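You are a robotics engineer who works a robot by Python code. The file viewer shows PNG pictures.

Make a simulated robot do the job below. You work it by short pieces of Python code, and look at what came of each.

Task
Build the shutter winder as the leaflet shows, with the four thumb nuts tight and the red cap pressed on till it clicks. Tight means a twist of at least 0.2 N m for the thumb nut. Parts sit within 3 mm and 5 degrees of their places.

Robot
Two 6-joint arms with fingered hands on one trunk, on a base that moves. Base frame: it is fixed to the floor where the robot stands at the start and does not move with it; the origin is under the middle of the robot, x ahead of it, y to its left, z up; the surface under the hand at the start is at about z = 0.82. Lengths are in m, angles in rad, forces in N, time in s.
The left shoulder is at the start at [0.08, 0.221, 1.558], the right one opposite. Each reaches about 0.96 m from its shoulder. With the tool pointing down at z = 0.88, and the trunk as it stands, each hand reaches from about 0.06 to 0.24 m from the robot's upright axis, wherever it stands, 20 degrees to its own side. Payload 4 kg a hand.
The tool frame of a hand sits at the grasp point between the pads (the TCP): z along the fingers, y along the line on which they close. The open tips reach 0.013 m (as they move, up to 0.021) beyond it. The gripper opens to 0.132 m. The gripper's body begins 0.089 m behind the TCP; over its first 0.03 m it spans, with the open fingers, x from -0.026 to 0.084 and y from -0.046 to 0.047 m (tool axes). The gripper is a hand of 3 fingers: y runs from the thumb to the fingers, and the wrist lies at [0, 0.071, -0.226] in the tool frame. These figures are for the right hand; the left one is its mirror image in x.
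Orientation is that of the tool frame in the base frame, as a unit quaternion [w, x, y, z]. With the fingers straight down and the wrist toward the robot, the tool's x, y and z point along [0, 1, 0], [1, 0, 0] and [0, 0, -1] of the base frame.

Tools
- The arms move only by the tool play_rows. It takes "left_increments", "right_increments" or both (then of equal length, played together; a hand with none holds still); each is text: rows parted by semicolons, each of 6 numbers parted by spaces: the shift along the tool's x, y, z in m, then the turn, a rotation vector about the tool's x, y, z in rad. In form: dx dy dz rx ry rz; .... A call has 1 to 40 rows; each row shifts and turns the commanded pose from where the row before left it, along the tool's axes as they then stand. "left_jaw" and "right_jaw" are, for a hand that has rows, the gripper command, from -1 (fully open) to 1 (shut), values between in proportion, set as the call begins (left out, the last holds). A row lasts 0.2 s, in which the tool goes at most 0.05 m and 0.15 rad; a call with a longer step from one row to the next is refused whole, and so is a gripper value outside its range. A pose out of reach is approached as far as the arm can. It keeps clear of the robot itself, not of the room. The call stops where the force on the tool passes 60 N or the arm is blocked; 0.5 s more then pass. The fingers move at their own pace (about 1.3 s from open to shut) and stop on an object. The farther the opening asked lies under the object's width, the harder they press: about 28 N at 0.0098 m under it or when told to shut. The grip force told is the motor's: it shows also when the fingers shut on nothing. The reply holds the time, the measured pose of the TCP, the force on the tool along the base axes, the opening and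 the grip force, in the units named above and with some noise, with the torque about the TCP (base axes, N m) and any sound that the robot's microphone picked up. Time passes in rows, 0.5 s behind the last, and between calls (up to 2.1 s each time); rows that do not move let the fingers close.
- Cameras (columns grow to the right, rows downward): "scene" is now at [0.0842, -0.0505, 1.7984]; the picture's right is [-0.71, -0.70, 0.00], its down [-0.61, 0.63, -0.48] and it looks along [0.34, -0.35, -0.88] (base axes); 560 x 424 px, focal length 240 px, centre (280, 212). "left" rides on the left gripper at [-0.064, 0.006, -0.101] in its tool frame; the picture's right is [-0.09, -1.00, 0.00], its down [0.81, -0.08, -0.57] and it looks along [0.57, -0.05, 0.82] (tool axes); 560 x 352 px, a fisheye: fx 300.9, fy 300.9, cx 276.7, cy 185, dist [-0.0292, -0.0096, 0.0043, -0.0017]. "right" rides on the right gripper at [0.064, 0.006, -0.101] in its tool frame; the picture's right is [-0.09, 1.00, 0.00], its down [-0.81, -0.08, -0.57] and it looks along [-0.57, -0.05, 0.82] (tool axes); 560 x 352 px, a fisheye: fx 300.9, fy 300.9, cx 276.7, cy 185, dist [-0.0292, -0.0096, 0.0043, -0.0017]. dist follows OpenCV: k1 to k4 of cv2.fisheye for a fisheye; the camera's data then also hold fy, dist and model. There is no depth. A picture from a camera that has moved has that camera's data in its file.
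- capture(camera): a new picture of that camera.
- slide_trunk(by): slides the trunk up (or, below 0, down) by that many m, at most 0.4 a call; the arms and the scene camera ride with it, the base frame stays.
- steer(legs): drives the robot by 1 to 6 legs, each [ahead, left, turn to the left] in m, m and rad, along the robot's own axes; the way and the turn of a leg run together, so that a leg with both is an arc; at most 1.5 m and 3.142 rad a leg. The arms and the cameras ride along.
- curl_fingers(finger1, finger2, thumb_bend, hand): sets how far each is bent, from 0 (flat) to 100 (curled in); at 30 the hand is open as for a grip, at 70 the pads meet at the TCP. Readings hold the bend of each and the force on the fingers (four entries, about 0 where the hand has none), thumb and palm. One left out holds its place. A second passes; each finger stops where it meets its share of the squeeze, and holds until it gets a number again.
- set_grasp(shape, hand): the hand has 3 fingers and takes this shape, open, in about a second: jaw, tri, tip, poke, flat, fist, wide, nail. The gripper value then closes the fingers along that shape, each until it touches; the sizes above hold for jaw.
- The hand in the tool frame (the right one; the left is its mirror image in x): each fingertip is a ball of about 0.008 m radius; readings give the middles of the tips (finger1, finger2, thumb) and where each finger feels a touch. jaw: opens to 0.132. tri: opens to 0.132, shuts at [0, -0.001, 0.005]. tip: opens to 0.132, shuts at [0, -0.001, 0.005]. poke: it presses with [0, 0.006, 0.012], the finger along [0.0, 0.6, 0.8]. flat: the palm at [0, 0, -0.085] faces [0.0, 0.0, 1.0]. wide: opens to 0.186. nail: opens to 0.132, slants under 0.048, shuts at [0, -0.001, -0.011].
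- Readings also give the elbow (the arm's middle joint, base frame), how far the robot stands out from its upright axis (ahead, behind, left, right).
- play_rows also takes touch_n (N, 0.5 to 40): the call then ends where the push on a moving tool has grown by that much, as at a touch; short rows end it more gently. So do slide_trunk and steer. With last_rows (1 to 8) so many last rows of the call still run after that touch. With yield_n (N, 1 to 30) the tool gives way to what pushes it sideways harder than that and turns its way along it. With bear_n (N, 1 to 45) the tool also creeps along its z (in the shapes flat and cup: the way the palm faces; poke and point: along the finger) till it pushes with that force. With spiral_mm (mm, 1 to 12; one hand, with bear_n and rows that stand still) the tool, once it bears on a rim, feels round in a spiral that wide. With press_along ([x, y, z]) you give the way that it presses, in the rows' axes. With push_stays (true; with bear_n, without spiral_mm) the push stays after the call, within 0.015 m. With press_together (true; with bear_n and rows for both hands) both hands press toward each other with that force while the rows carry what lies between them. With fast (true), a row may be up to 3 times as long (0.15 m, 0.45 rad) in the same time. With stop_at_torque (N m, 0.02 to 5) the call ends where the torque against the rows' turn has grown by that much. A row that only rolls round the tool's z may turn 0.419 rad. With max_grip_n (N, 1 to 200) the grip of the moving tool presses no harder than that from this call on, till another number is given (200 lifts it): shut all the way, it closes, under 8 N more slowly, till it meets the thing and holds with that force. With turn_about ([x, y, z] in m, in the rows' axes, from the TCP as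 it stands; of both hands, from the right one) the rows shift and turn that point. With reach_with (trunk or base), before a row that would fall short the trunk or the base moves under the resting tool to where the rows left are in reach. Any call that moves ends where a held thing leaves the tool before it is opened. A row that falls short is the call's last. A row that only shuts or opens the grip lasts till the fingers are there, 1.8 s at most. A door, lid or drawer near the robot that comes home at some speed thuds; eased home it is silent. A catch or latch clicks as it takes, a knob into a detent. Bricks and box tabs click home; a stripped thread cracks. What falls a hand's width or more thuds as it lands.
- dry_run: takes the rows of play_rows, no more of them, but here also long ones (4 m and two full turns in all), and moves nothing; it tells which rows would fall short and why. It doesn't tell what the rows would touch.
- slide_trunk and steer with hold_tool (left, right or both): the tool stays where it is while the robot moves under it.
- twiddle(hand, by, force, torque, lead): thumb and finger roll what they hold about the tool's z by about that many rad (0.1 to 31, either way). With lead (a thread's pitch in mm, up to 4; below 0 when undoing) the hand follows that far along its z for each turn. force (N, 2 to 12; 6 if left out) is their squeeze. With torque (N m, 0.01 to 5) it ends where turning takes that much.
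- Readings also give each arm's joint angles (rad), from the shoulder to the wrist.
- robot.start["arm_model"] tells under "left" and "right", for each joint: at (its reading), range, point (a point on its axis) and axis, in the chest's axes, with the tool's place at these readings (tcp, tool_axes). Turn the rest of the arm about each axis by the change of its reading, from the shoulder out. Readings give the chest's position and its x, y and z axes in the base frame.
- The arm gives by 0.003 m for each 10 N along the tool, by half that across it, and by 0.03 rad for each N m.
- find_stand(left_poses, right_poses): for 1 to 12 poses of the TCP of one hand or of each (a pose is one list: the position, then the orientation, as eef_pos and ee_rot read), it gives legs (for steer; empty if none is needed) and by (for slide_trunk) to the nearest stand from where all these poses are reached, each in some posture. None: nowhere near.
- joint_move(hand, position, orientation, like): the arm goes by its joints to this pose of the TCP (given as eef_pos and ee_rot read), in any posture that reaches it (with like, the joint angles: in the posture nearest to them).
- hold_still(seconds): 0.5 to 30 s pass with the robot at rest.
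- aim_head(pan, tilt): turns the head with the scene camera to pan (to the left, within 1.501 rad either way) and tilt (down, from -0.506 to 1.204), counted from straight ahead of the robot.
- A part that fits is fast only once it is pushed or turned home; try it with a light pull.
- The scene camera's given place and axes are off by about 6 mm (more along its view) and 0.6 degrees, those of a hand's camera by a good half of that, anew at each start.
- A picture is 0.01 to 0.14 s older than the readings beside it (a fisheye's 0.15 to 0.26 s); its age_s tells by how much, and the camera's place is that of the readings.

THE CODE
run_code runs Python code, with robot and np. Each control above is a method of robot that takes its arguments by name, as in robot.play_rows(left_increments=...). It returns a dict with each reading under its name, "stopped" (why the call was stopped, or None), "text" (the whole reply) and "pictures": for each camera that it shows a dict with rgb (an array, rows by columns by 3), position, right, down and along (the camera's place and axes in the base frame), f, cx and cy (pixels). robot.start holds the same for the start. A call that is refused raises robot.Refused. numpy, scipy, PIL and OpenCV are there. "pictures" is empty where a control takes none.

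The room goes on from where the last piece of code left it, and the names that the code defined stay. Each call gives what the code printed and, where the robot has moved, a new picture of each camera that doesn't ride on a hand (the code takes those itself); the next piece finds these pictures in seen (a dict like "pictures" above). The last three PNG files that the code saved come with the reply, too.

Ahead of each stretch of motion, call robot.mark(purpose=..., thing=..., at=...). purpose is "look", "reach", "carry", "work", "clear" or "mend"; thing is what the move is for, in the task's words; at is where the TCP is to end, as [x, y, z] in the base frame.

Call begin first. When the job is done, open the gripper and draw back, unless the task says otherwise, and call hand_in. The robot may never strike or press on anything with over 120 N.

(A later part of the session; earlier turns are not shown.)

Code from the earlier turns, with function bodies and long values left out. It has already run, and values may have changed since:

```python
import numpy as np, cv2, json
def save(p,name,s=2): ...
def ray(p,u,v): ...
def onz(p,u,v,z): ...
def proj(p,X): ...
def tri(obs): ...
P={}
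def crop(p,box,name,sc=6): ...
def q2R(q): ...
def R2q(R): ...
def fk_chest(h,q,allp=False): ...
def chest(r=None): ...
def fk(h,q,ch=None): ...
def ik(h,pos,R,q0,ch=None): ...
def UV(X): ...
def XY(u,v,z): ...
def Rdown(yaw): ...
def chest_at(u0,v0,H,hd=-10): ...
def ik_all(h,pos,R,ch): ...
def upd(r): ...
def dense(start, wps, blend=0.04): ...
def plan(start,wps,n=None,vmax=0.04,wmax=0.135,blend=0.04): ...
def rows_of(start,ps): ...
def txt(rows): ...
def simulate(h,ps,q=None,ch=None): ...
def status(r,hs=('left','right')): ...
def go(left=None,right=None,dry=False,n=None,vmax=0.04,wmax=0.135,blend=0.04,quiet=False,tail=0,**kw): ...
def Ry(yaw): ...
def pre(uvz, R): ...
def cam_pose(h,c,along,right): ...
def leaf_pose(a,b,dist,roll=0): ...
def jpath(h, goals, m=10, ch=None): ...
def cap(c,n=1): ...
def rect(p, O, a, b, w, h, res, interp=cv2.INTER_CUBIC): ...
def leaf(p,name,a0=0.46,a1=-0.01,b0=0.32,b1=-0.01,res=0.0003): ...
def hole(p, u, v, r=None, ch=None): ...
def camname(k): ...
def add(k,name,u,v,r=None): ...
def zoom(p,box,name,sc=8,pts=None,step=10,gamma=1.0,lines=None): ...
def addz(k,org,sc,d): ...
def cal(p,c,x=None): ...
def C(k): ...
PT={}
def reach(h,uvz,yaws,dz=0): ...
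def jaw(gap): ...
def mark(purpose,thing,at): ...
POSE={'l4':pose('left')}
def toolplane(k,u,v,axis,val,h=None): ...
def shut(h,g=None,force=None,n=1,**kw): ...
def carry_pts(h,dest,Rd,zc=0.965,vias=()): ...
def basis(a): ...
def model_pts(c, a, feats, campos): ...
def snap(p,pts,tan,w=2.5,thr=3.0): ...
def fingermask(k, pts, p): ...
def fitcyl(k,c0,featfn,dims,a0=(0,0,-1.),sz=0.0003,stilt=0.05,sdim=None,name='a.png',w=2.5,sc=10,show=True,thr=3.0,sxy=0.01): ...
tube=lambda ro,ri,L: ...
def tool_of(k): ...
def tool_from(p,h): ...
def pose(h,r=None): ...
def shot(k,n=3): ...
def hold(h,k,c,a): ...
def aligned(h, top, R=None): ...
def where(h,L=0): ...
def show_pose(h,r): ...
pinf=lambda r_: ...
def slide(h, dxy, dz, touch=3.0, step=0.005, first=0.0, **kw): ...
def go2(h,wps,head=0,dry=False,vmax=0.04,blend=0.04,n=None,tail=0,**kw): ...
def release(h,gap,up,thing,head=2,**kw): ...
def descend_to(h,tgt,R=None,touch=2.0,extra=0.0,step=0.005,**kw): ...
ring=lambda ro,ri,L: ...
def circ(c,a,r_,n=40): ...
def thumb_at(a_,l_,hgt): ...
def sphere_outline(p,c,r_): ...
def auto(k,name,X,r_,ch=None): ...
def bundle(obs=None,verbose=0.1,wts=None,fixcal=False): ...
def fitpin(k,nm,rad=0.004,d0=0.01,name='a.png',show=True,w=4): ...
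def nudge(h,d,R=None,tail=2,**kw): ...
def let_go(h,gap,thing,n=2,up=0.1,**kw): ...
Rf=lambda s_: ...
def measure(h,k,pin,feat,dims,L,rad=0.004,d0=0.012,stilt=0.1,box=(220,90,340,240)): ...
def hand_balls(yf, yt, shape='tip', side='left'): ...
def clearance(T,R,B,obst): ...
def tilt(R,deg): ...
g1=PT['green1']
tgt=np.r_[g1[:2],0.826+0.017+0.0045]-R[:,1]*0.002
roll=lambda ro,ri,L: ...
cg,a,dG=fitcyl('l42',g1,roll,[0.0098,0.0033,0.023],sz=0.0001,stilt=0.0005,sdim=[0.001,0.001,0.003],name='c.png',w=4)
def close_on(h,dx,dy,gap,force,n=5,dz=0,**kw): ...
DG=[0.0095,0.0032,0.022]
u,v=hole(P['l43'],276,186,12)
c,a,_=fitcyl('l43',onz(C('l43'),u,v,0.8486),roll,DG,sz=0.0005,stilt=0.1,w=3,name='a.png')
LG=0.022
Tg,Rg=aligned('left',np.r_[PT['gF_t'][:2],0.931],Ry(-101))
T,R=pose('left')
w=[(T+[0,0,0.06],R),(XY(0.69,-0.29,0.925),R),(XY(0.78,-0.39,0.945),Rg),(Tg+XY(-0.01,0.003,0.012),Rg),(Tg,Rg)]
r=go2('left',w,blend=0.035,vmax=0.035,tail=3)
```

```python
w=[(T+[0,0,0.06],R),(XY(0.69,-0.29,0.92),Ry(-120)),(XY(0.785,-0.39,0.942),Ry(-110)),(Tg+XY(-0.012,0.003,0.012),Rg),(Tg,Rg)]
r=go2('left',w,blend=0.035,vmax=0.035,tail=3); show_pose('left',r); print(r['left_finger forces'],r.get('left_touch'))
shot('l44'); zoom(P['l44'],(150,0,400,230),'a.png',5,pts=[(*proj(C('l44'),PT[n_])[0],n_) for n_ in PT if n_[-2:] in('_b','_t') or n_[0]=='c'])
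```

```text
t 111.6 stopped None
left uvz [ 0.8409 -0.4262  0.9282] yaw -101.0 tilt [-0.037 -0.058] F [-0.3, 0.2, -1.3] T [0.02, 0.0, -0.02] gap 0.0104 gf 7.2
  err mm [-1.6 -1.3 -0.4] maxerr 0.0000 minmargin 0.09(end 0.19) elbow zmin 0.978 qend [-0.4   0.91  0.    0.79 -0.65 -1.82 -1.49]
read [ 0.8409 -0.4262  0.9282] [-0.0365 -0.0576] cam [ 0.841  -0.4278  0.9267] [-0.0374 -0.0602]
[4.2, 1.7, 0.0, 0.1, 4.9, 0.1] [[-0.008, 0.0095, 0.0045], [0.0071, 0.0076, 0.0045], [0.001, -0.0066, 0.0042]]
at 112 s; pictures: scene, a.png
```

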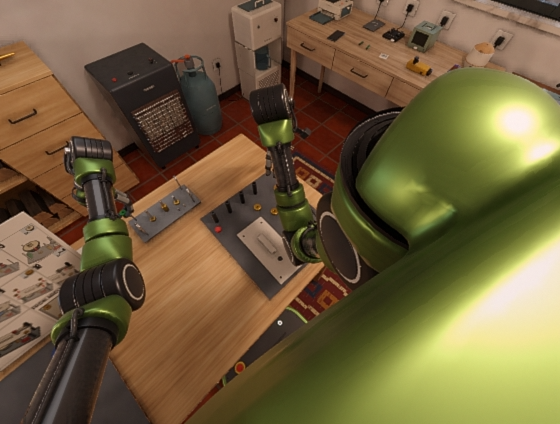

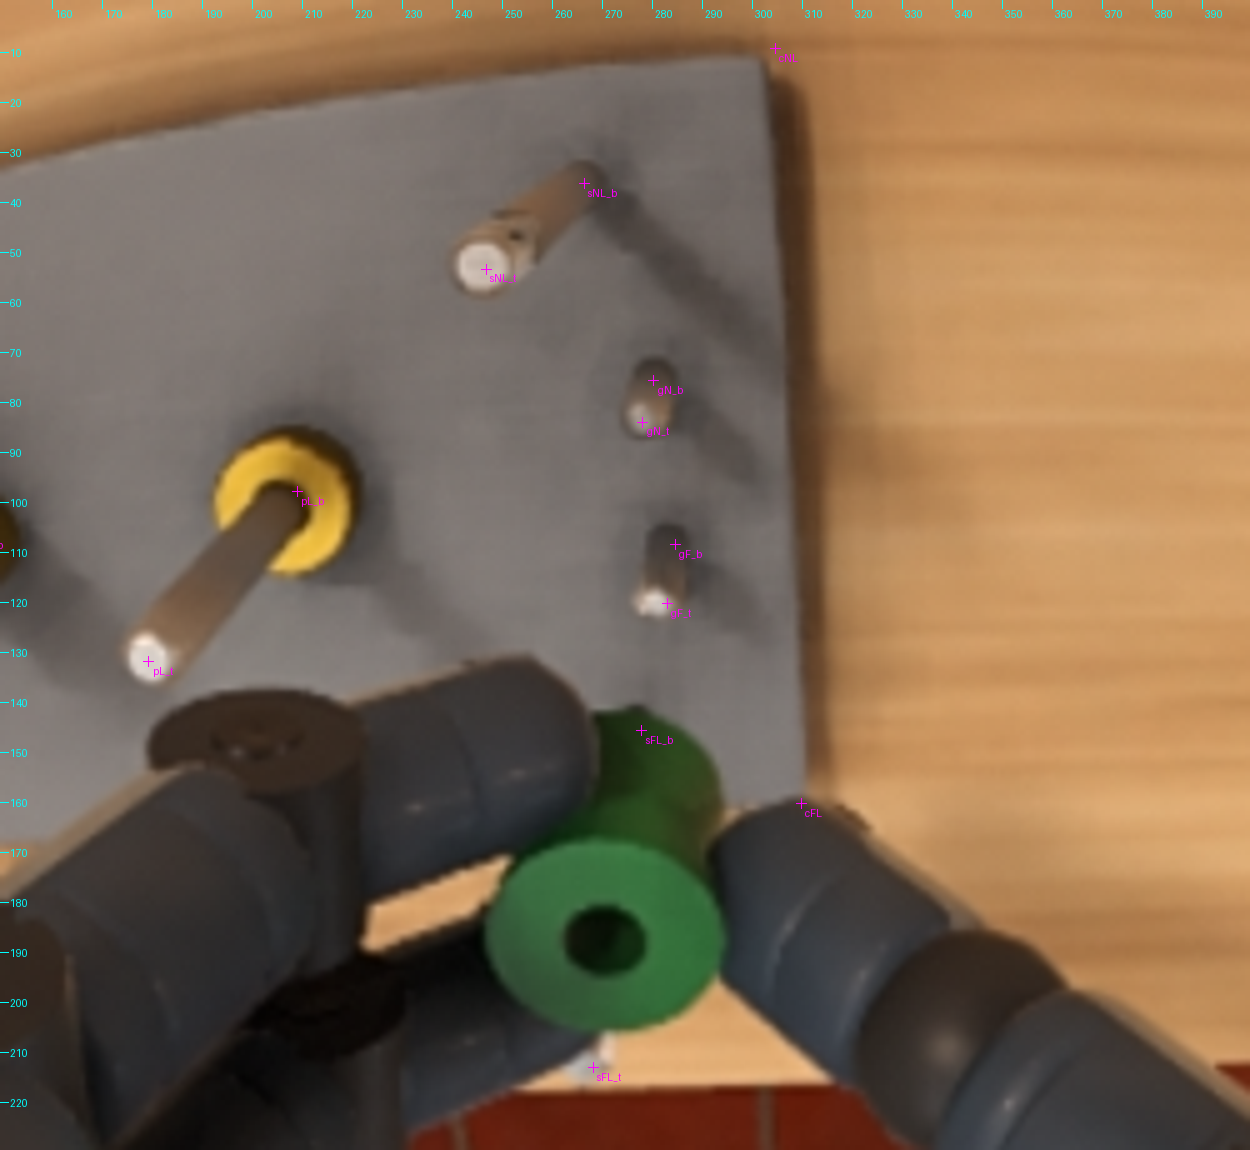

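```python
addz('l44',(150,0),5,dict(pL_t=(147,657),sNL_t=(483,267),sNL_b=(585,182),gN_t=(644,417),gN_b=(654,379),gF_t=(654,602),gF_b=(668,545),cNL=(763,60),sFL_b=(636,727)))
e=bundle(verbose=0.1)
for n_ in ('gN_t','gF_t','sNL_t','sFL_t','sNR_t','sFR_t','qL_t','qR_t','pL_t','pM_t','pR_t','pL_b'): print(n_,UV(PT[n_]))
c0,a0=where('left'); c,a,_=fitcyl('l44',c0,roll,DG,a0=a0,sz=0.0005,stilt=0.1,w=3,name='a.png'); hold('left','l44',c,a)
gp=onz(C('l44'),150+654/5-.5,602/5-.5,PT['gF_t'][2]); print(UV(gp))
Tg,Rg=aligned('left',np.r_[gp[:2],PT['gF_t'][2]+LG+0.006])
ZP=PT['pL_b'][2]
OB={n_:(PT[n_+'_b'],r_,ZP,PT[n_+'_t'][2]) for n_,r_ in dict(sNL=.003,sFL=.003,sNR=.003,sFR=.003,pL=.004,pM=.004,pR=.004).items()}
OB.update(wL=(PT['pL_b'],.01,ZP,ZP+.01),wR=(PT['pR_b'],.01,ZP,ZP+.01),bush=(PT['pM_b'],.009,ZP,ZP+.034))
print([clearance(Tg-[0,0,dz],Rg,hand_balls(0.017,0.0175),OB) for dz in (0,0.015,0.022,0.028)])
r=go2('left',[(Tg+[0,0,0.025],Rg),(Tg,Rg)],vmax=0.018,blend=0.01,tail=3); show_pose('left',r)
d=measure('left','l45','gF',roll,DG,LG,rad=0.003,d0=0.006)
```

```text
cal [-0.6 -4.8 -3.3 -5.2 -5.7 -0.7  2.2 -1.7  1.3  1.3  4.2 -2.1] 
sd  [0.3 0.4 0.7 2.1 1.4 1.5 1.1 1.1 0.9 2.4 2.1 2.1] odo [0.2 0.5 0.2]
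{'l1': 0.17, 'l12': 0.12, 'l14': 0.19, 'l18': 0.16, 'l2': 0.37, 'l20': 0.13, 'l22': 0.11, 'l23': 0.08, 'l24': 0.05, 'l25': 0.08, 'l4': 0.14, 'l41': 0.17, 'l44': 0.18, 'l5': 0.08, 'l7': 0.24, 'l8': 0.19, 'left0': 0.1, 'r1': 0.3, 'r2': 0.43, 'r3': 0.05, 'right0': 0.05, 'tips_left': 1.27}
gN_t [ 0.8182 -0.4305  0.8537]
gF_t [ 0.8423 -0.4313  0.8537]
sNL_t [ 0.7903 -0.4369  0.9106]
sFL_t [ 0.8703 -0.4381  0.9106]
sNR_t [ 0.7864 -0.6269  0.9107]
sFR_t [ 0.8663 -0.6282  0.9106]
qL_t [ 0.7932 -0.568   0.8474]
qR_t [ 0.7928 -0.5919  0.8473]
pL_t [ 0.8289 -0.4826  0.891 ]
pM_t [ 0.8278 -0.5366  0.8931]
pR_t [ 0.8266 -0.5801  0.8768]
pL_b [ 0.8289 -0.4827  0.8312]
fit top [ 0.8411 -0.4313  0.9307] axis [-0.026 -0.023] dims [ 9.5  3.2 22. ] n 67 rms 0.12
in hand (array([ 0.0007,  0.0036, -0.0037]), array([ 0.0038, -0.0384,  0.9993]))
[ 0.842  -0.4319  0.8537]
[(np.float64(0.010973663494113647), 'sFL'), (np.float64(0.00792799297107295), 'pL'), (np.float64(0.005845212031162093), 'pL'), (np.float64(0.004142779963653798), 'pL')]
t 113.1 stopped None
left uvz [ 0.8433 -0.4266  0.8803] yaw -101.0 tilt [-0.014 -0.038] F [-0.2, -0.2, 0.4] T [0.01, -0.03, 0.04] gap 0.0104 gf 7.8
  err mm [-0.1  1.7  1.5] maxerr 0.0000 minmargin 0.20(end 0.31) elbow zmin 1.144 qend [-0.4   0.9   0.    0.66 -0.66 -1.7  -1.39]
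read [ 0.8433 -0.4266  0.8803] [-0.0143 -0.0379] cam [ 0.8419 -0.4266  0.8794] [-0.0151 -0.0385]
fit top [ 0.8415 -0.4294  0.8537] axis [-0. -0.] dims [3.] n 27 rms 0.13
fit top [ 0.8419 -0.4301  0.8834] axis [-0.009 -0.012] dims [ 9.5  3.2 22. ] n 69 rms 0.11
in hand (array([ 0.0006,  0.0037, -0.0039]), array([ 0.001 , -0.0272,  0.9996]))
pin - bottom mm [-0.2  1.  -7.6] pin vs model [-0.8  1.9  0. ]
at 113 s; pictures: scene, a.png, b.png, c.png
```

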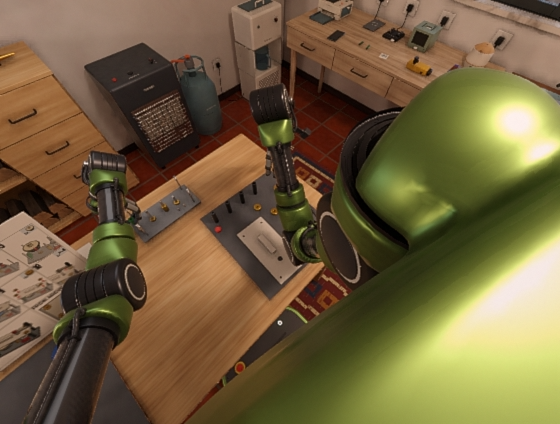

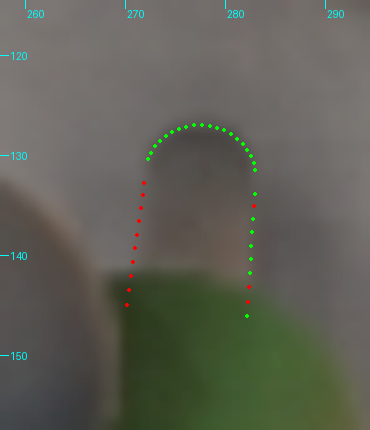

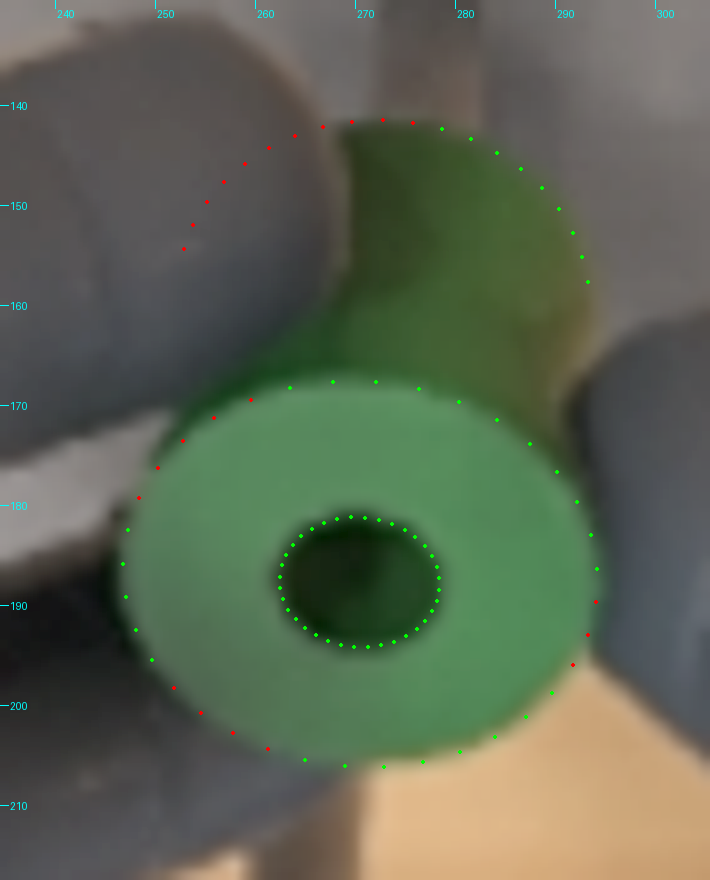

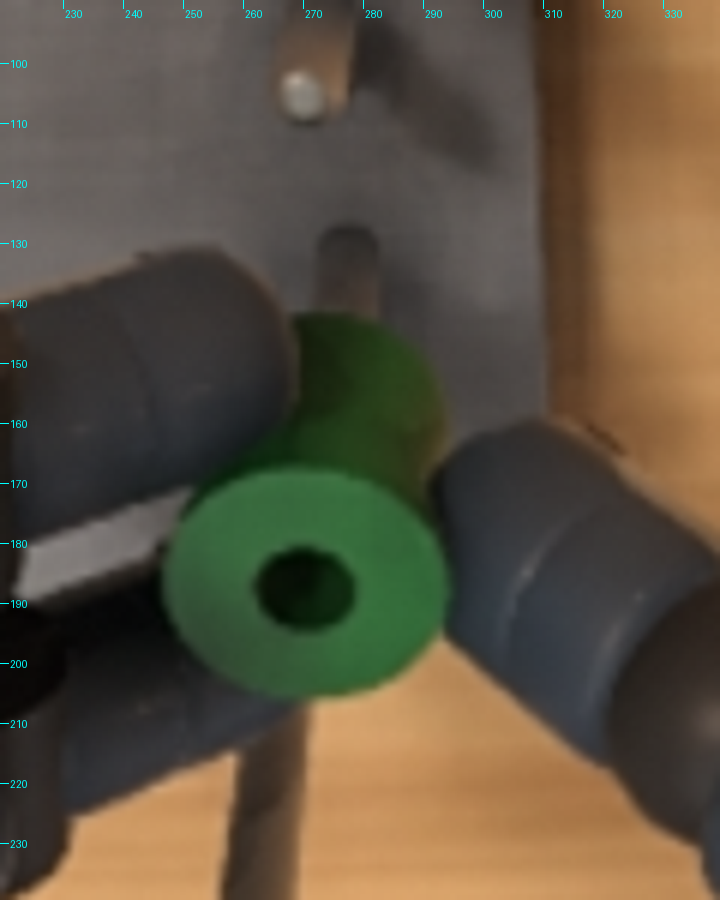

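```python
r=slide('left',XY(-0.0002,0.001,0),0.027,touch=4.0,step=0.004,first=0.002); print(r['left_finger forces'])
print('bottom',UV(where('left',LG)[0]))
shot('l46'); zoom(P['l46'],(200,70,360,240),'a.png',5)
```

```text
t 115.4 stopped None
left uvz [ 0.8423 -0.4258  0.8532] yaw -101.3 tilt [-0.014 -0.038] F [-0.9, -0.9, -0.1] T [0.01, -0.02, 0.0] gap 0.0106 gf 4.6
moved [  1.9908   0.394  -26.3881]
[4.0, 1.0, 0.0, 0.0, 2.6, 0.0]
bottom [ 0.8437 -0.43    0.835 ]
at 115 s; pictures: scene, a.png
```

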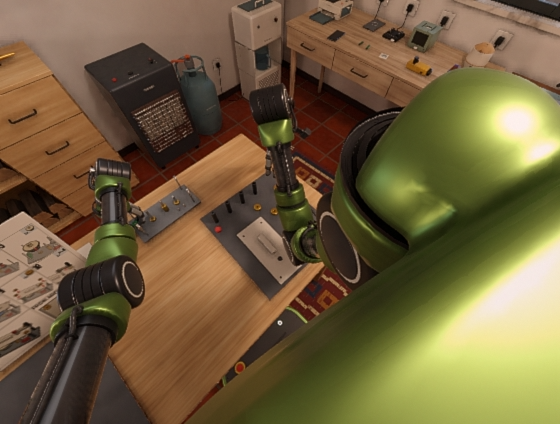

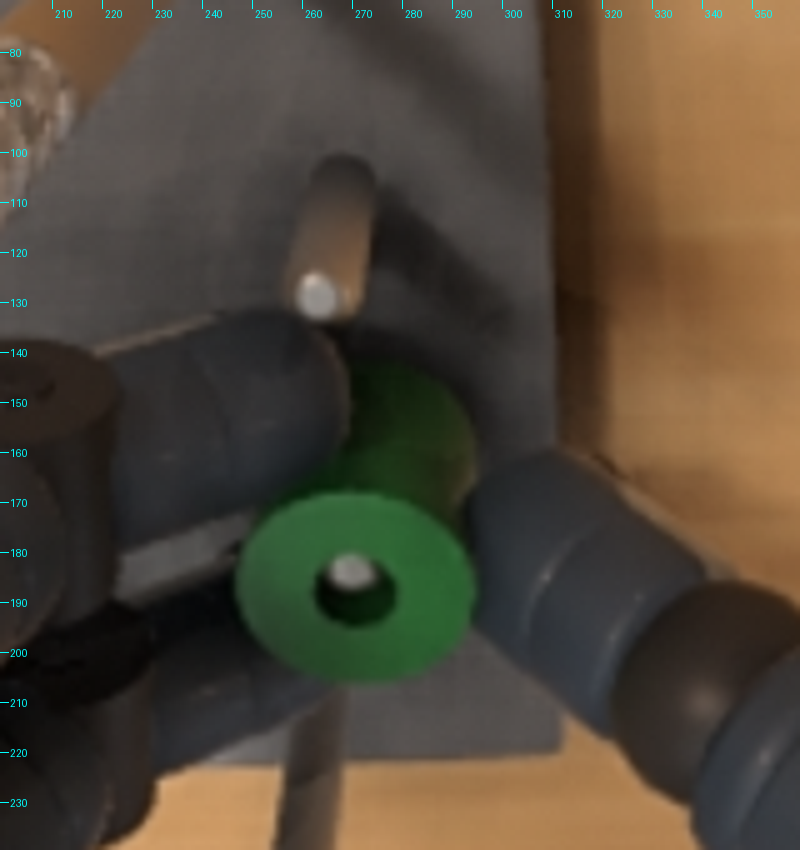

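```python
T,R=pose('left'); mark('clear','green roller',T+[0,0,0.08])
r=go2('left',[(T+[0,0,0.075],R),(XY(0.80,-0.40,0.945),Ry(-112))],head=3,blend=0.015,vmax=0.03,left_jaw=jaw(0.021))
shot('l47'); save(P['l47'],'a.png')
g2=PT['green2']; R=Ry(-97); tgt=np.r_[g2[:2],0.8465]-R[:,1]*0.002
mark('reach','green roller',tgt)
w=[(XY(0.66,-0.28,0.948),Ry(-118)),(np.r_[(tgt+XY(0,-0.02,0))[:2],0.945],Ry(-100)),(np.r_[tgt[:2],0.92],R),(np.r_[tgt[:2],0.875],R)]
r=go2('left',w,blend=0.03,tail=3,left_jaw=jaw(0.034)); show_pose('left',r)
shot('l48'); save(P['l48'],'b.png')
cg,a,_=fitcyl('l48',g2,roll,DG,sz=0.0001,stilt=0.0005,name='c.png',w=5); T,R=POSE['l48']; print(R.T@(cg-T))
```

```text
t 118.4 stopped None
left uvz [ 0.7999 -0.3987  0.9432] yaw -111.7 tilt [0.005 0.006] F [0.5, -0.5, 0.5] T [-0.01, -0.02, -0.02] gap 0.0218 gf 0.2
  err mm [-1.6  2.  -1.9] maxerr 0.0000 minmargin 0.14(end 0.14) elbow zmin 1.081 qend [-0.41  0.67  0.    1.26 -0.75 -1.87 -1.8 ]
t 122.5 stopped None
left uvz [ 0.4386 -0.0324  0.8739] yaw -97.4 tilt [0.004 0.   ] F [-0.9, -0.4, -0.5] T [-0.01, -0.01, 0.01] gap 0.0352 gf 0.1
  err mm [ 0.7  1.3 -1.3] maxerr 0.0000 minmargin 0.03(end 0.19) elbow zmin 0.972 qend [ 0.55 -0.34  0.    2.37 -0.54 -1.55 -2.37]
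read [ 0.4386 -0.0324  0.8739] [0.004  0.0001] cam [ 0.4373 -0.0325  0.8737] [0.0012 0.0007]
fit top [ 0.4358 -0.0355  0.8484] axis [0. 0.] dims [ 9.5  3.2 22. ] n 92 rms 0.13
[-0.0011  0.0032  0.0253]
at 123 s; pictures: scene, a.png, b.png, c.png
```

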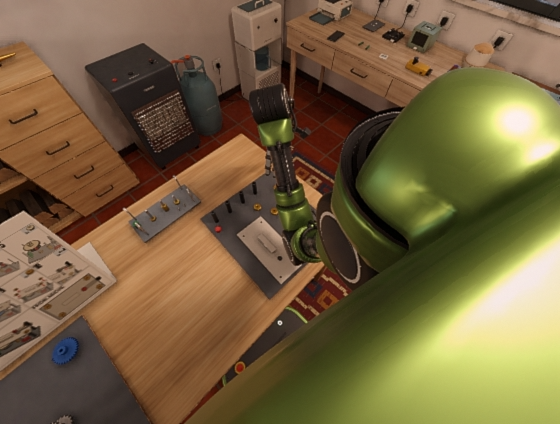

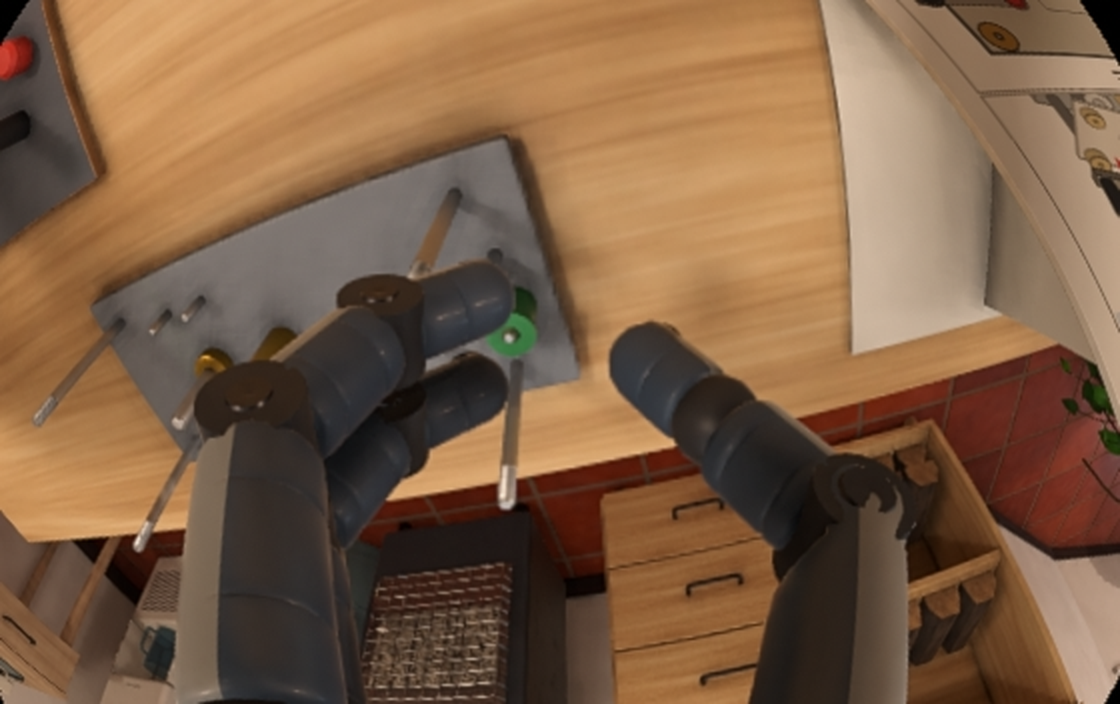

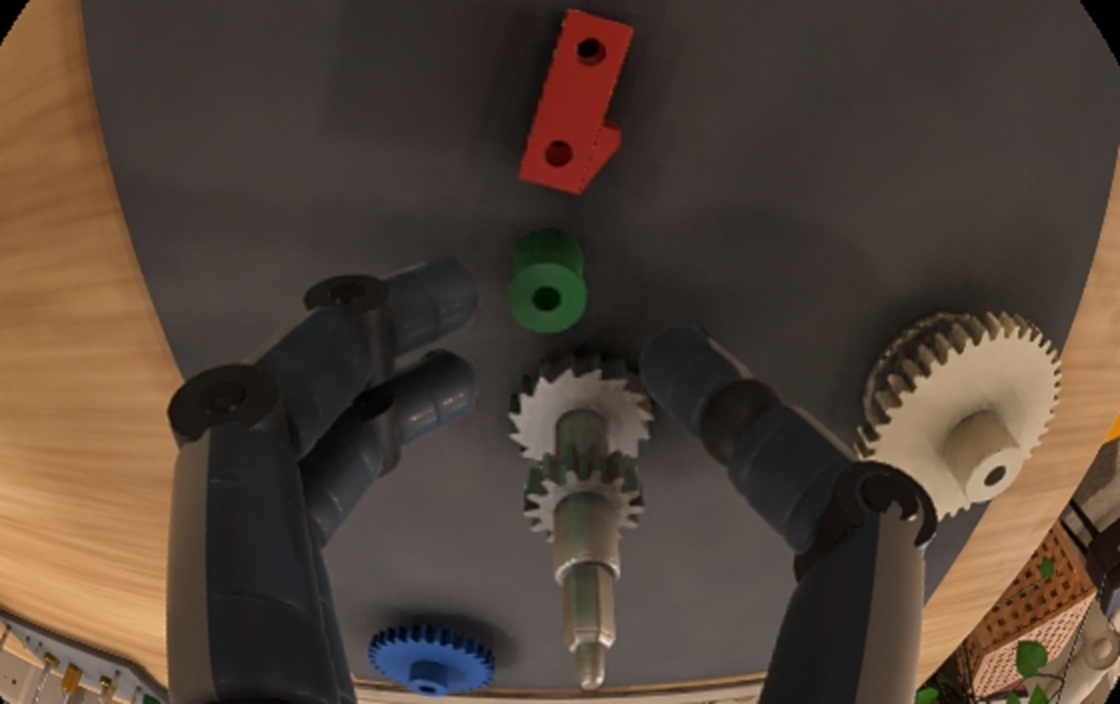

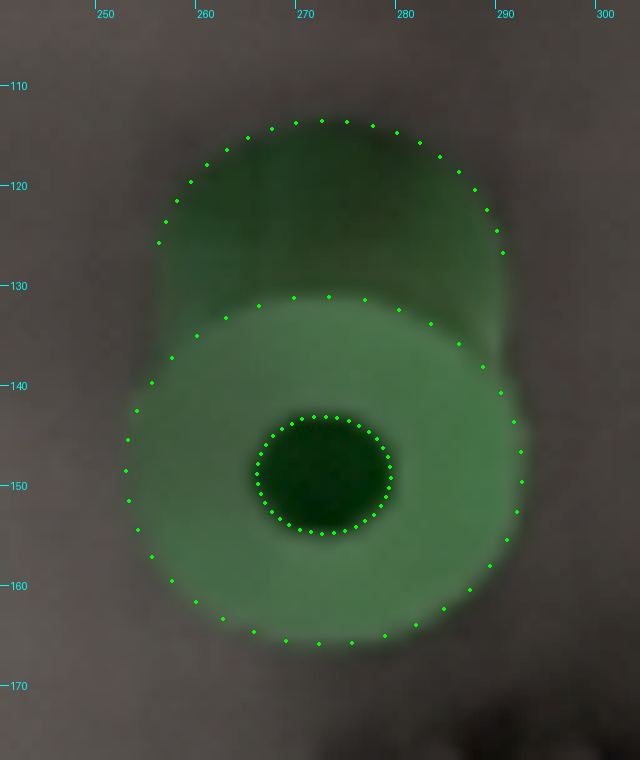

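```python
R=Ry(-97); tgt=np.r_[cg[:2],0.8475]-R[:,1]*0.0025
r=go2('left',[(tgt,R)],vmax=0.014,tail=2); show_pose('left',r)
shot('l49'); T,R=POSE['l49']; T2=(T+pose('left',r)[0])/2
cg,a,_=fitcyl('l49',cg-(T2-T)*[0,0,1],roll,DG,sz=0.0001,stilt=0.0005,name='c.png',w=5,show=False); e_=R.T@(cg-T); print(e_)
r=close_on('left',e_[0],e_[1]-0.0025,0.006,7.5)
shot('l50'); T,R=POSE['l50']
u,v=hole(P['l50'],272,183,12); c,a,_=fitcyl('l50',onz(C('l50'),u,v,T[2]-e_[2]),roll,DG,sz=0.0005,stilt=0.1,w=3,name='a.png'); hold('left','l50',c,a)
save(P['l49'],'b.png')
```

```text
t 123.7 stopped None
left uvz [ 0.4386 -0.0335  0.8489] yaw -96.9 tilt [ 0.002 -0.002] F [0.1, 0.1, 0.7] T [-0.02, -0.02, 0.02] gap 0.0352 gf 0.1
  err mm [ 1.3 -1.2 -0.1] maxerr 0.0000 minmargin 0.23(end 0.26) elbow zmin 0.985 qend [ 0.55 -0.36  0.    2.31 -0.54 -1.47 -2.32]
read [ 0.4386 -0.0335  0.8489] [ 0.0021 -0.0019] cam [ 0.4374 -0.0342  0.8474] [ 0.0028 -0.0019]
fit top [ 0.4367 -0.0358  0.8476] axis [ 0. -0.] dims [ 9.5  3.2 22. ] n 88 rms 0.19
[-0.0005  0.0017 -0.0002]
t 125.6 stopped None
left uvz [ 0.4375 -0.0328  0.8499] yaw -96.9 tilt [ 0.002 -0.002] F [-0.1, -0.5, 0.5] T [0.03, 0.0, 0.0] gap 0.0111 gf 7.5
[[-0.0121, 0.0119, 0.0048], [0.0122, 0.0095, 0.0041], [-0.0003, -0.0129, 0.0034]] [[-0.0073, 0.0083, 0.0051], [0.0081, 0.0068, 0.0048], [0.0, -0.0053, 0.003]] [3.9, 1.3, 0.0, 0.1, 5.4, 0.1]
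fit top [ 0.438  -0.0364  0.849 ] axis [0.023 0.076] dims [ 9.5  3.2 22. ] n 57 rms 0.18
in hand (array([ 0.0015,  0.0034, -0.0003]), array([ 0.0113, -0.0817,  0.9966]))
at 126 s; pictures: scene, a.png, b.png
```

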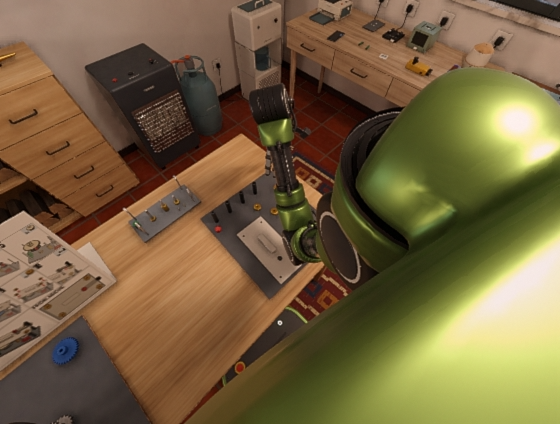

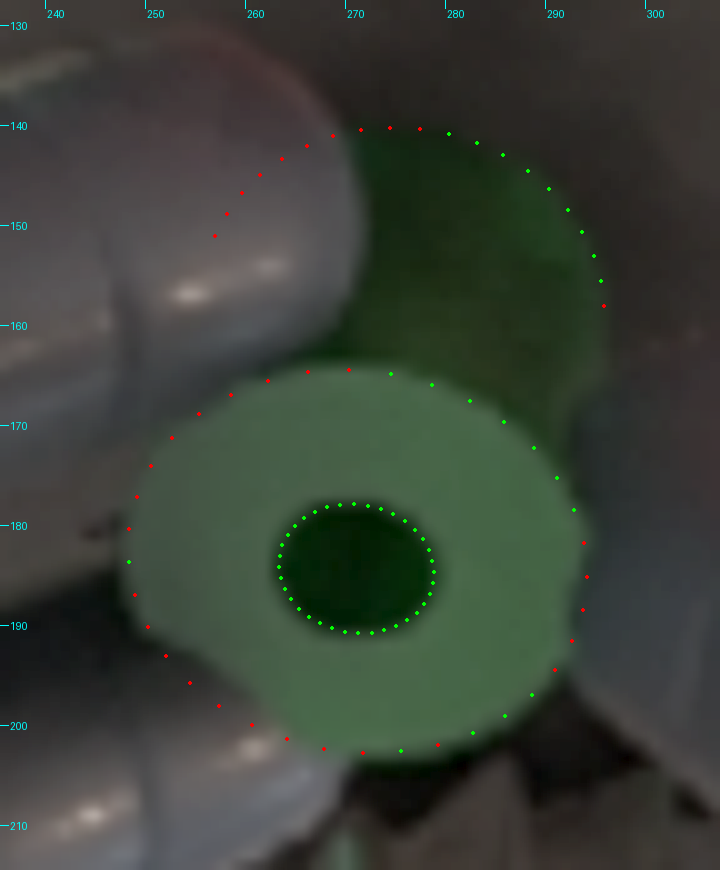

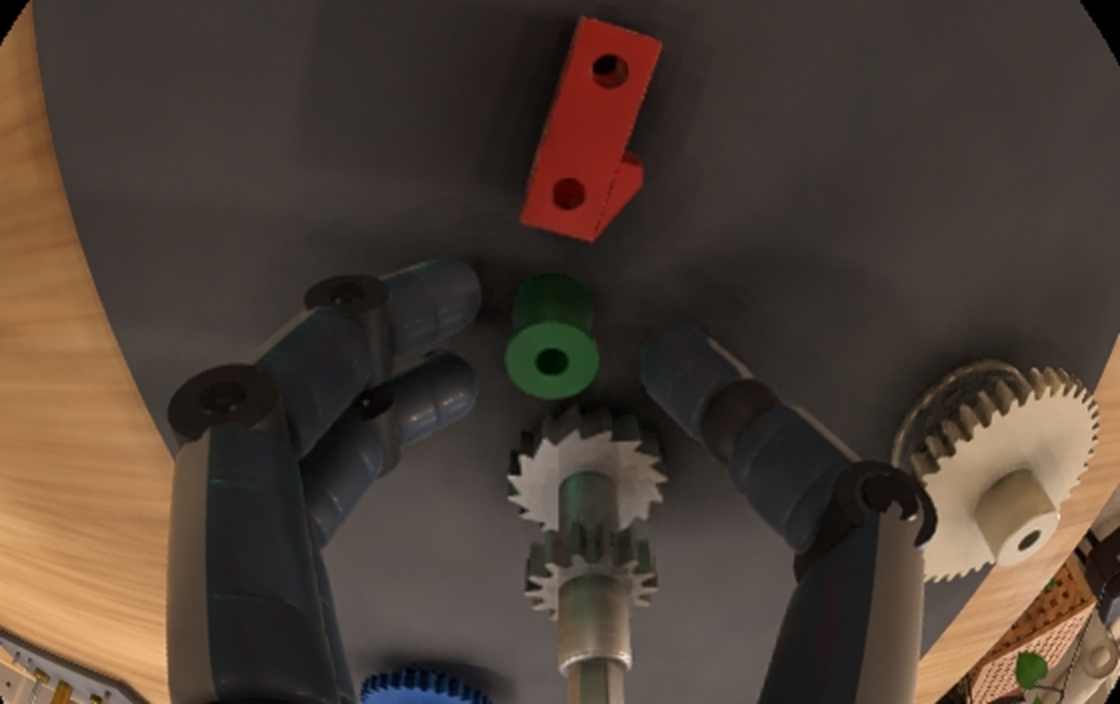

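```python
OB['rollerF']=(PT['gF_b'],.0095,ZP,ZP+.022)
for yaw in (-92,-96,-100,-104):
    Tg,Rg=aligned('left',np.r_[PT['gN_t'][:2],PT['gN_t'][2]+LG+0.006],Ry(yaw))
    print(yaw,[(round(clearance(Tg-[0,0,dz],Rg,hand_balls(0.017,0.0175),OB)[0]*1000,1),clearance(Tg-[0,0,dz],Rg,hand_balls(0.017,0.0175),OB)[1]) for dz in (0,0.015,0.02,0.025)])
mark('carry','green roller',PT['gN_b']+[0,0,0.032])
Tg,Rg=aligned('left',np.r_[PT['gN_t'][:2],0.926],Ry(-97))
T,R=pose('left')
w=[(T+[0,0,0.045],R),(XY(0.47,-0.15,0.905),Ry(-112)),(XY(0.68,-0.32,0.92),Ry(-122)),(XY(0.78,-0.395,0.938),Ry(-108)),(Tg+XY(-0.004,0.008,0.012),Rg),(Tg,Rg)]
r=go2('left',w,blend=0.03,vmax=0.035,tail=3); show_pose('left',r); print(r['left_finger forces'],r.get('left_touch'))
shot('l51'); zoom(P['l51'],(150,0,400,230),'a.png',5,pts=[(*proj(C('l51'),PT[n_])[0],n_) for n_ in PT if n_[-2:] in('_b','_t') or n_[0]=='c'])
c0,a0=where('left'); c,a,_=fitcyl('l51',c0,roll,DG,a0=a0,sz=0.0005,stilt=0.1,w=3,name='b.png'); hold('left','l51',c,a)
```

```text
-92 [(np.float64(4.7), 'sNL'), (np.float64(4.7), 'sNL'), (np.float64(3.0), 'rollerF'), (np.float64(2.2), 'rollerF')]
-96 [(np.float64(3.4), 'sNL'), (np.float64(3.4), 'sNL'), (np.float64(3.4), 'sNL'), (np.float64(3.4), 'rollerF')]
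-100 [(np.float64(2.2), 'sNL'), (np.float64(2.2), 'sNL'), (np.float64(2.2), 'sNL'), (np.float64(2.2), 'sNL')]
-104 [(np.float64(1.1), 'sNL'), (np.float64(1.1), 'sNL'), (np.float64(1.1), 'sNL'), (np.float64(1.1), 'sNL')]
t 130.4 stopped None
left uvz [ 0.8156 -0.4303  0.9257] yaw -96.9 tilt [-0.022 -0.083] F [-0.2, 0.1, 0.0] T [0.01, 0.0, -0.01] gap 0.0092 gf 7.6
  err mm [-2.  -3.  -1.1] maxerr 0.0000 minmargin 0.06(end 0.09) elbow zmin 0.973 qend [-0.4   0.81  0.    0.97 -0.64 -1.92 -1.47]
read [ 0.8156 -0.4303  0.9257] [-0.0218 -0.0826] cam [ 0.8152 -0.43    0.9243] [-0.0234 -0.0834]
[4.1, 1.6, 0.0, 0.1, 5.5, 0.1] [[-0.0066, 0.0087, 0.0048], [0.0084, 0.007, 0.0059], [0.0, -0.0062, 0.0042]]
fit top [ 0.8163 -0.4329  0.9249] axis [-0.019 -0.061] dims [ 9.5  3.2 22. ] n 57 rms 0.15
in hand (array([ 0.0014,  0.0028, -0.0004]), array([ 0.0018, -0.0229,  0.9997]))
at 130 s; pictures: scene, a.png, b.png
```

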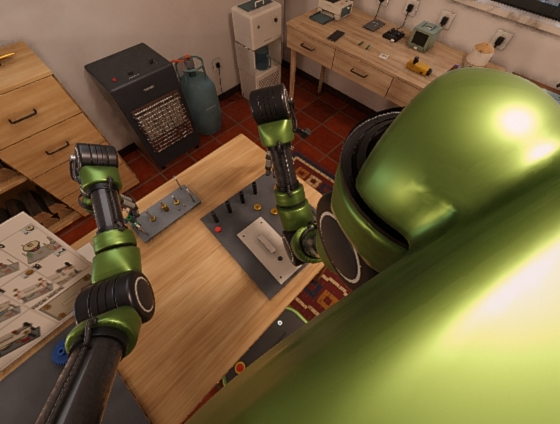

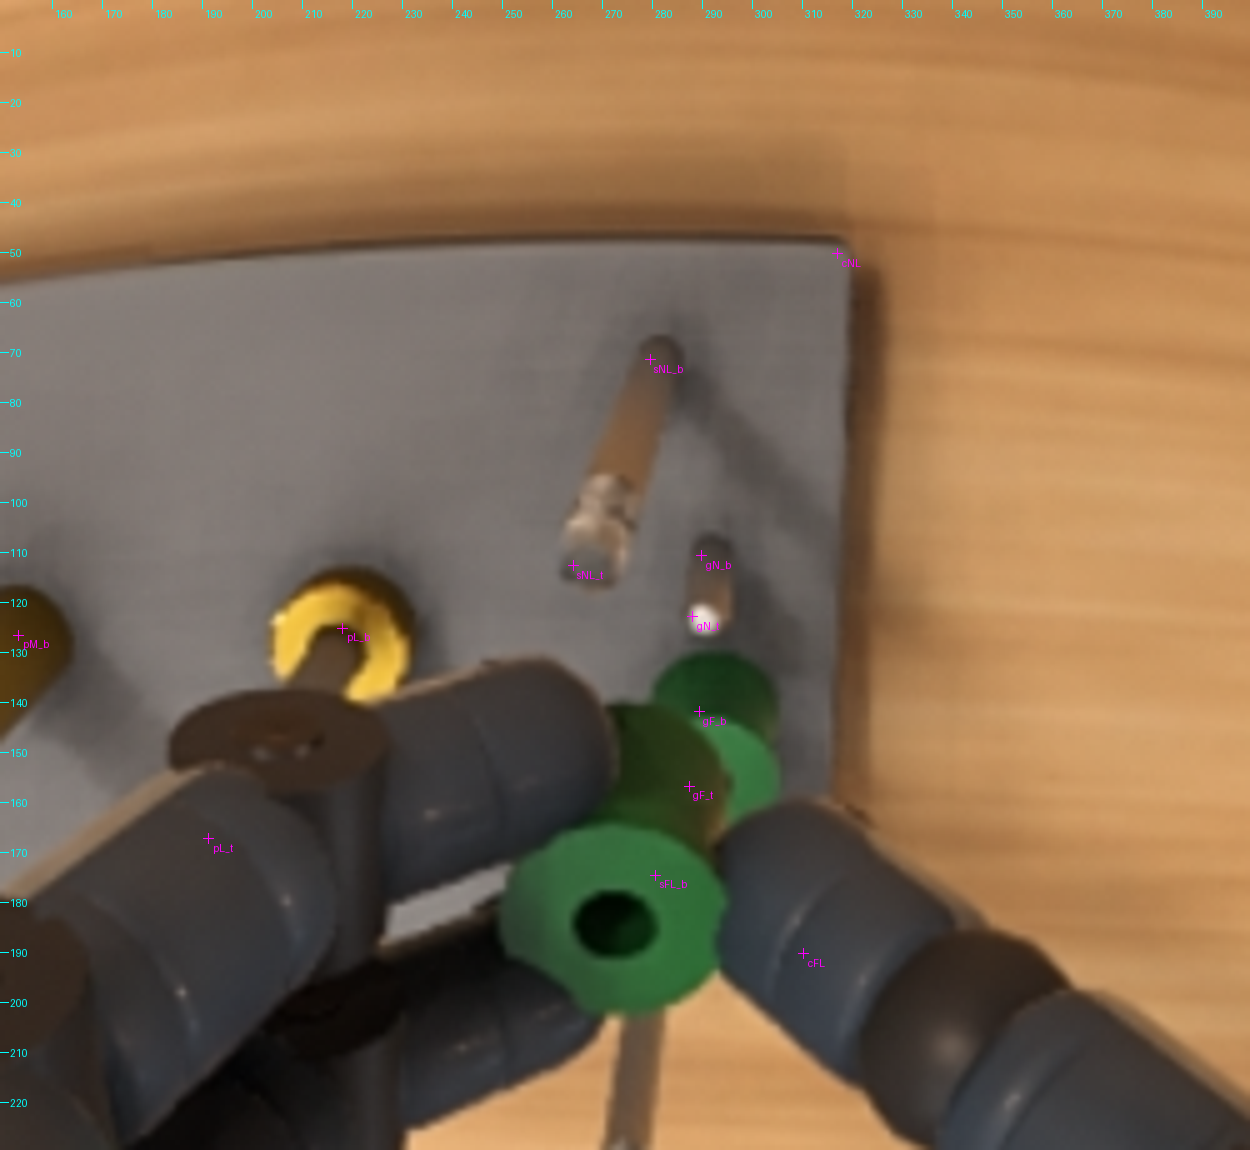

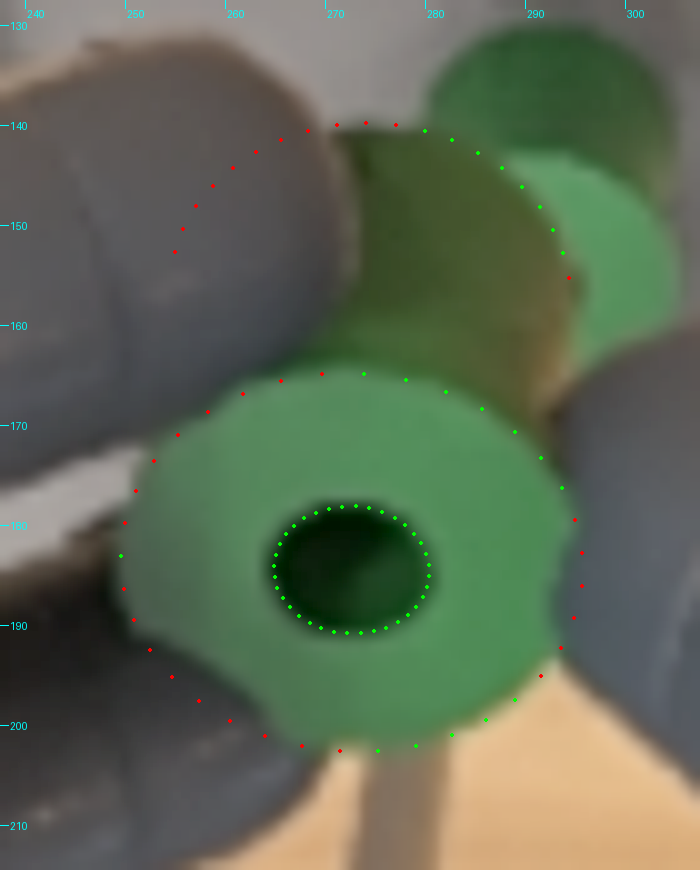

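```python
gp=onz(C('l51'),150+703/5-.5,619/5-.5,PT['gN_t'][2]); print(UV(gp))
Tg,Rg=aligned('left',np.r_[gp[:2],PT['gN_t'][2]+LG+0.005],Ry(-95))
print([clearance(Tg-[0,0,dz],Rg,hand_balls(0.017,0.0175),OB) for dz in (0,0.015,0.02,0.025)])
r=go2('left',[(Tg+XY(0.001,0,0.037),Rg),(Tg,Rg)],vmax=0.013,blend=0.004,tail=3); show_pose('left',r)
d=measure('left','l52','gN',roll,DG,LG,rad=0.003,d0=0.006)
```

```text
[ 0.8185 -0.4292  0.8537]
[(np.float64(0.003627580085428534), 'sNL'), (np.float64(0.003627580085428534), 'sNL'), (np.float64(0.002531827388682224), 'rollerF'), (np.float64(0.0022285886809997515), 'rollerF')]
t 132.3 stopped None
left uvz [ 0.8183 -0.4273  0.8812] yaw -95.1 tilt [-0.007 -0.018] F [-0.2, -0.5, 0.5] T [0.01, 0.0, 0.01] gap 0.0092 gf 7.4
  err mm [-1.4  0.2 -0.5] maxerr 0.0000 minmargin 0.08(end 0.16) elbow zmin 1.119 qend [-0.42  0.81  0.    0.83 -0.67 -1.84 -1.35]
read [ 0.8183 -0.4273  0.8812] [-0.0072 -0.0183] cam [ 0.8158 -0.4262  0.8798] [-0.0076 -0.0192]
fit top [ 0.8157 -0.4295  0.8537] axis [-0.  0.] dims [3.] n 24 rms 0.1
fit top [ 0.8171 -0.4291  0.8803] axis [-0.01  -0.017] dims [ 9.5  3.2 22. ] n 53 rms 0.1
in hand (array([ 0.0015,  0.0028, -0.0004]), array([-0.0027, -0.0025,  1.    ]))
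pin - bottom mm [-1.2 -0.1 -4.5] pin vs model [-2.5  1.  -0. ]
at 132 s; pictures: scene, a.png, b.png, c.png
```

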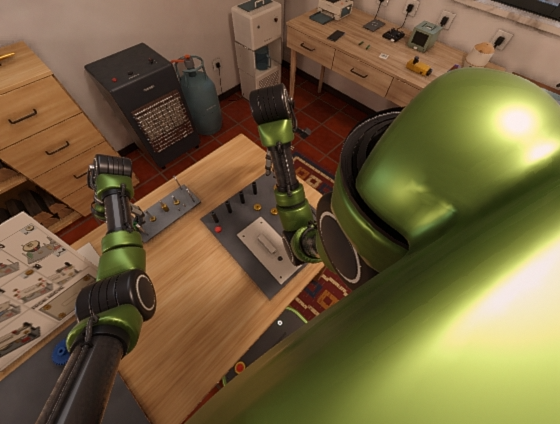

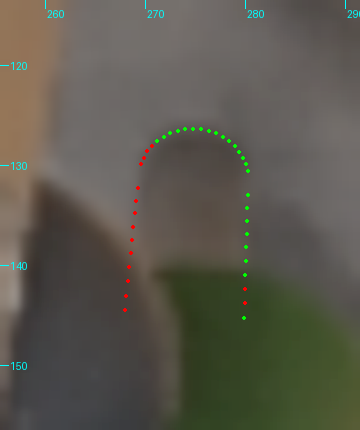

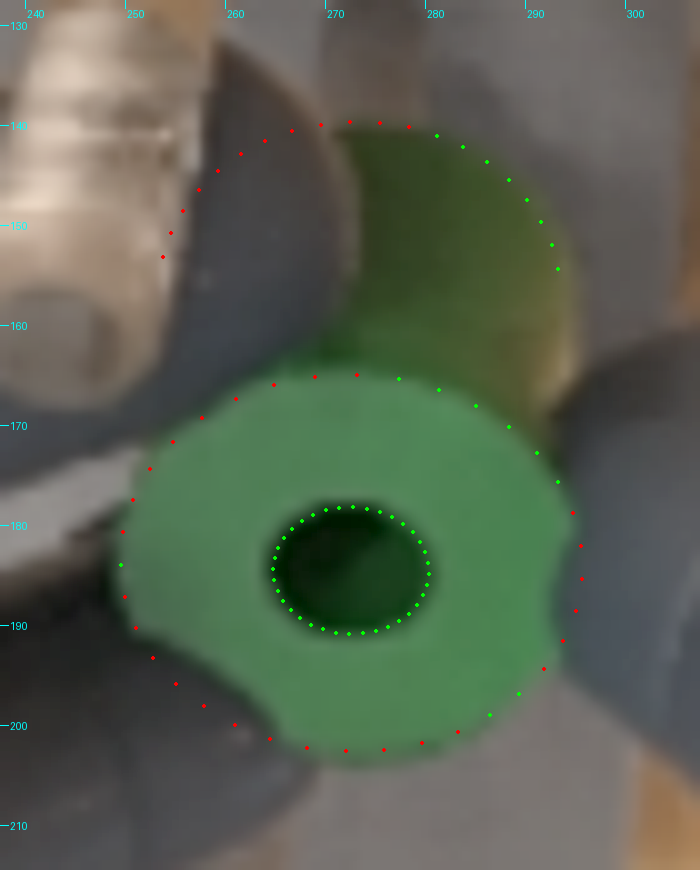

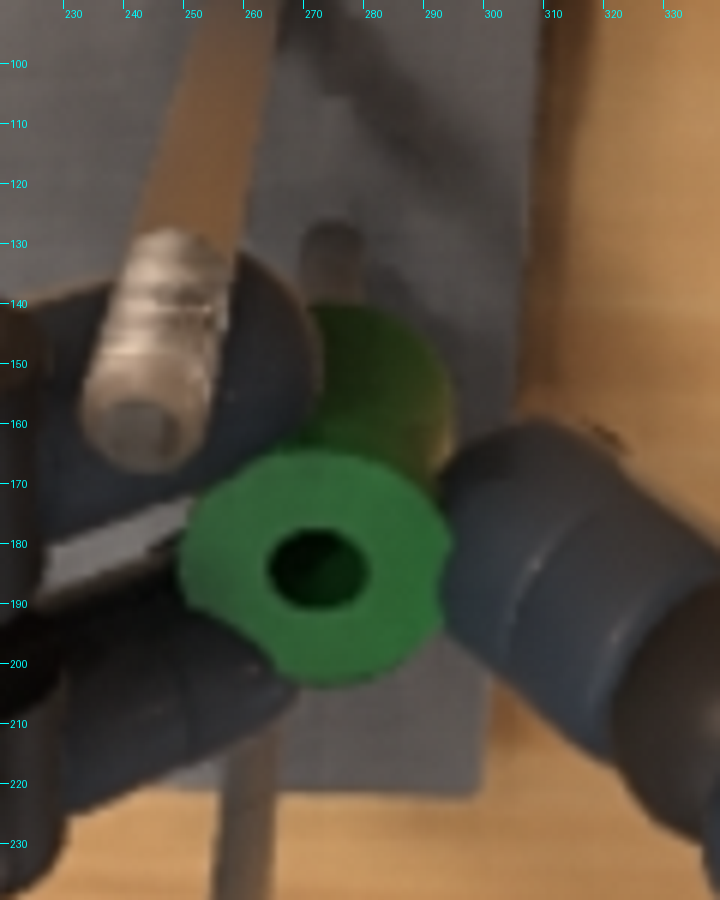

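```python
r=slide('left',XY(-0.0007,0,0),0.020,touch=4.0,step=0.004,first=0.001); print(r['left_finger forces'])
print('bottom',UV(where('left',LG)[0]))
shot('l53'); zoom(P['l53'],(200,70,360,240),'a.png',5)
```

```text
t 134.2 stopped None
left uvz [ 0.8176 -0.4268  0.8618] yaw -95.1 tilt [-0.005 -0.02 ] F [0.0, -2.0, 1.2] T [-0.04, 0.02, 0.0] gap 0.0089 gf 7.7
moved [  1.8803  -0.3906 -18.462 ]
[5.2, 2.5, 0.1, 0.0, 5.1, 0.0]
bottom [ 0.8188 -0.4298  0.8398]
at 134 s; pictures: scene, a.png
```

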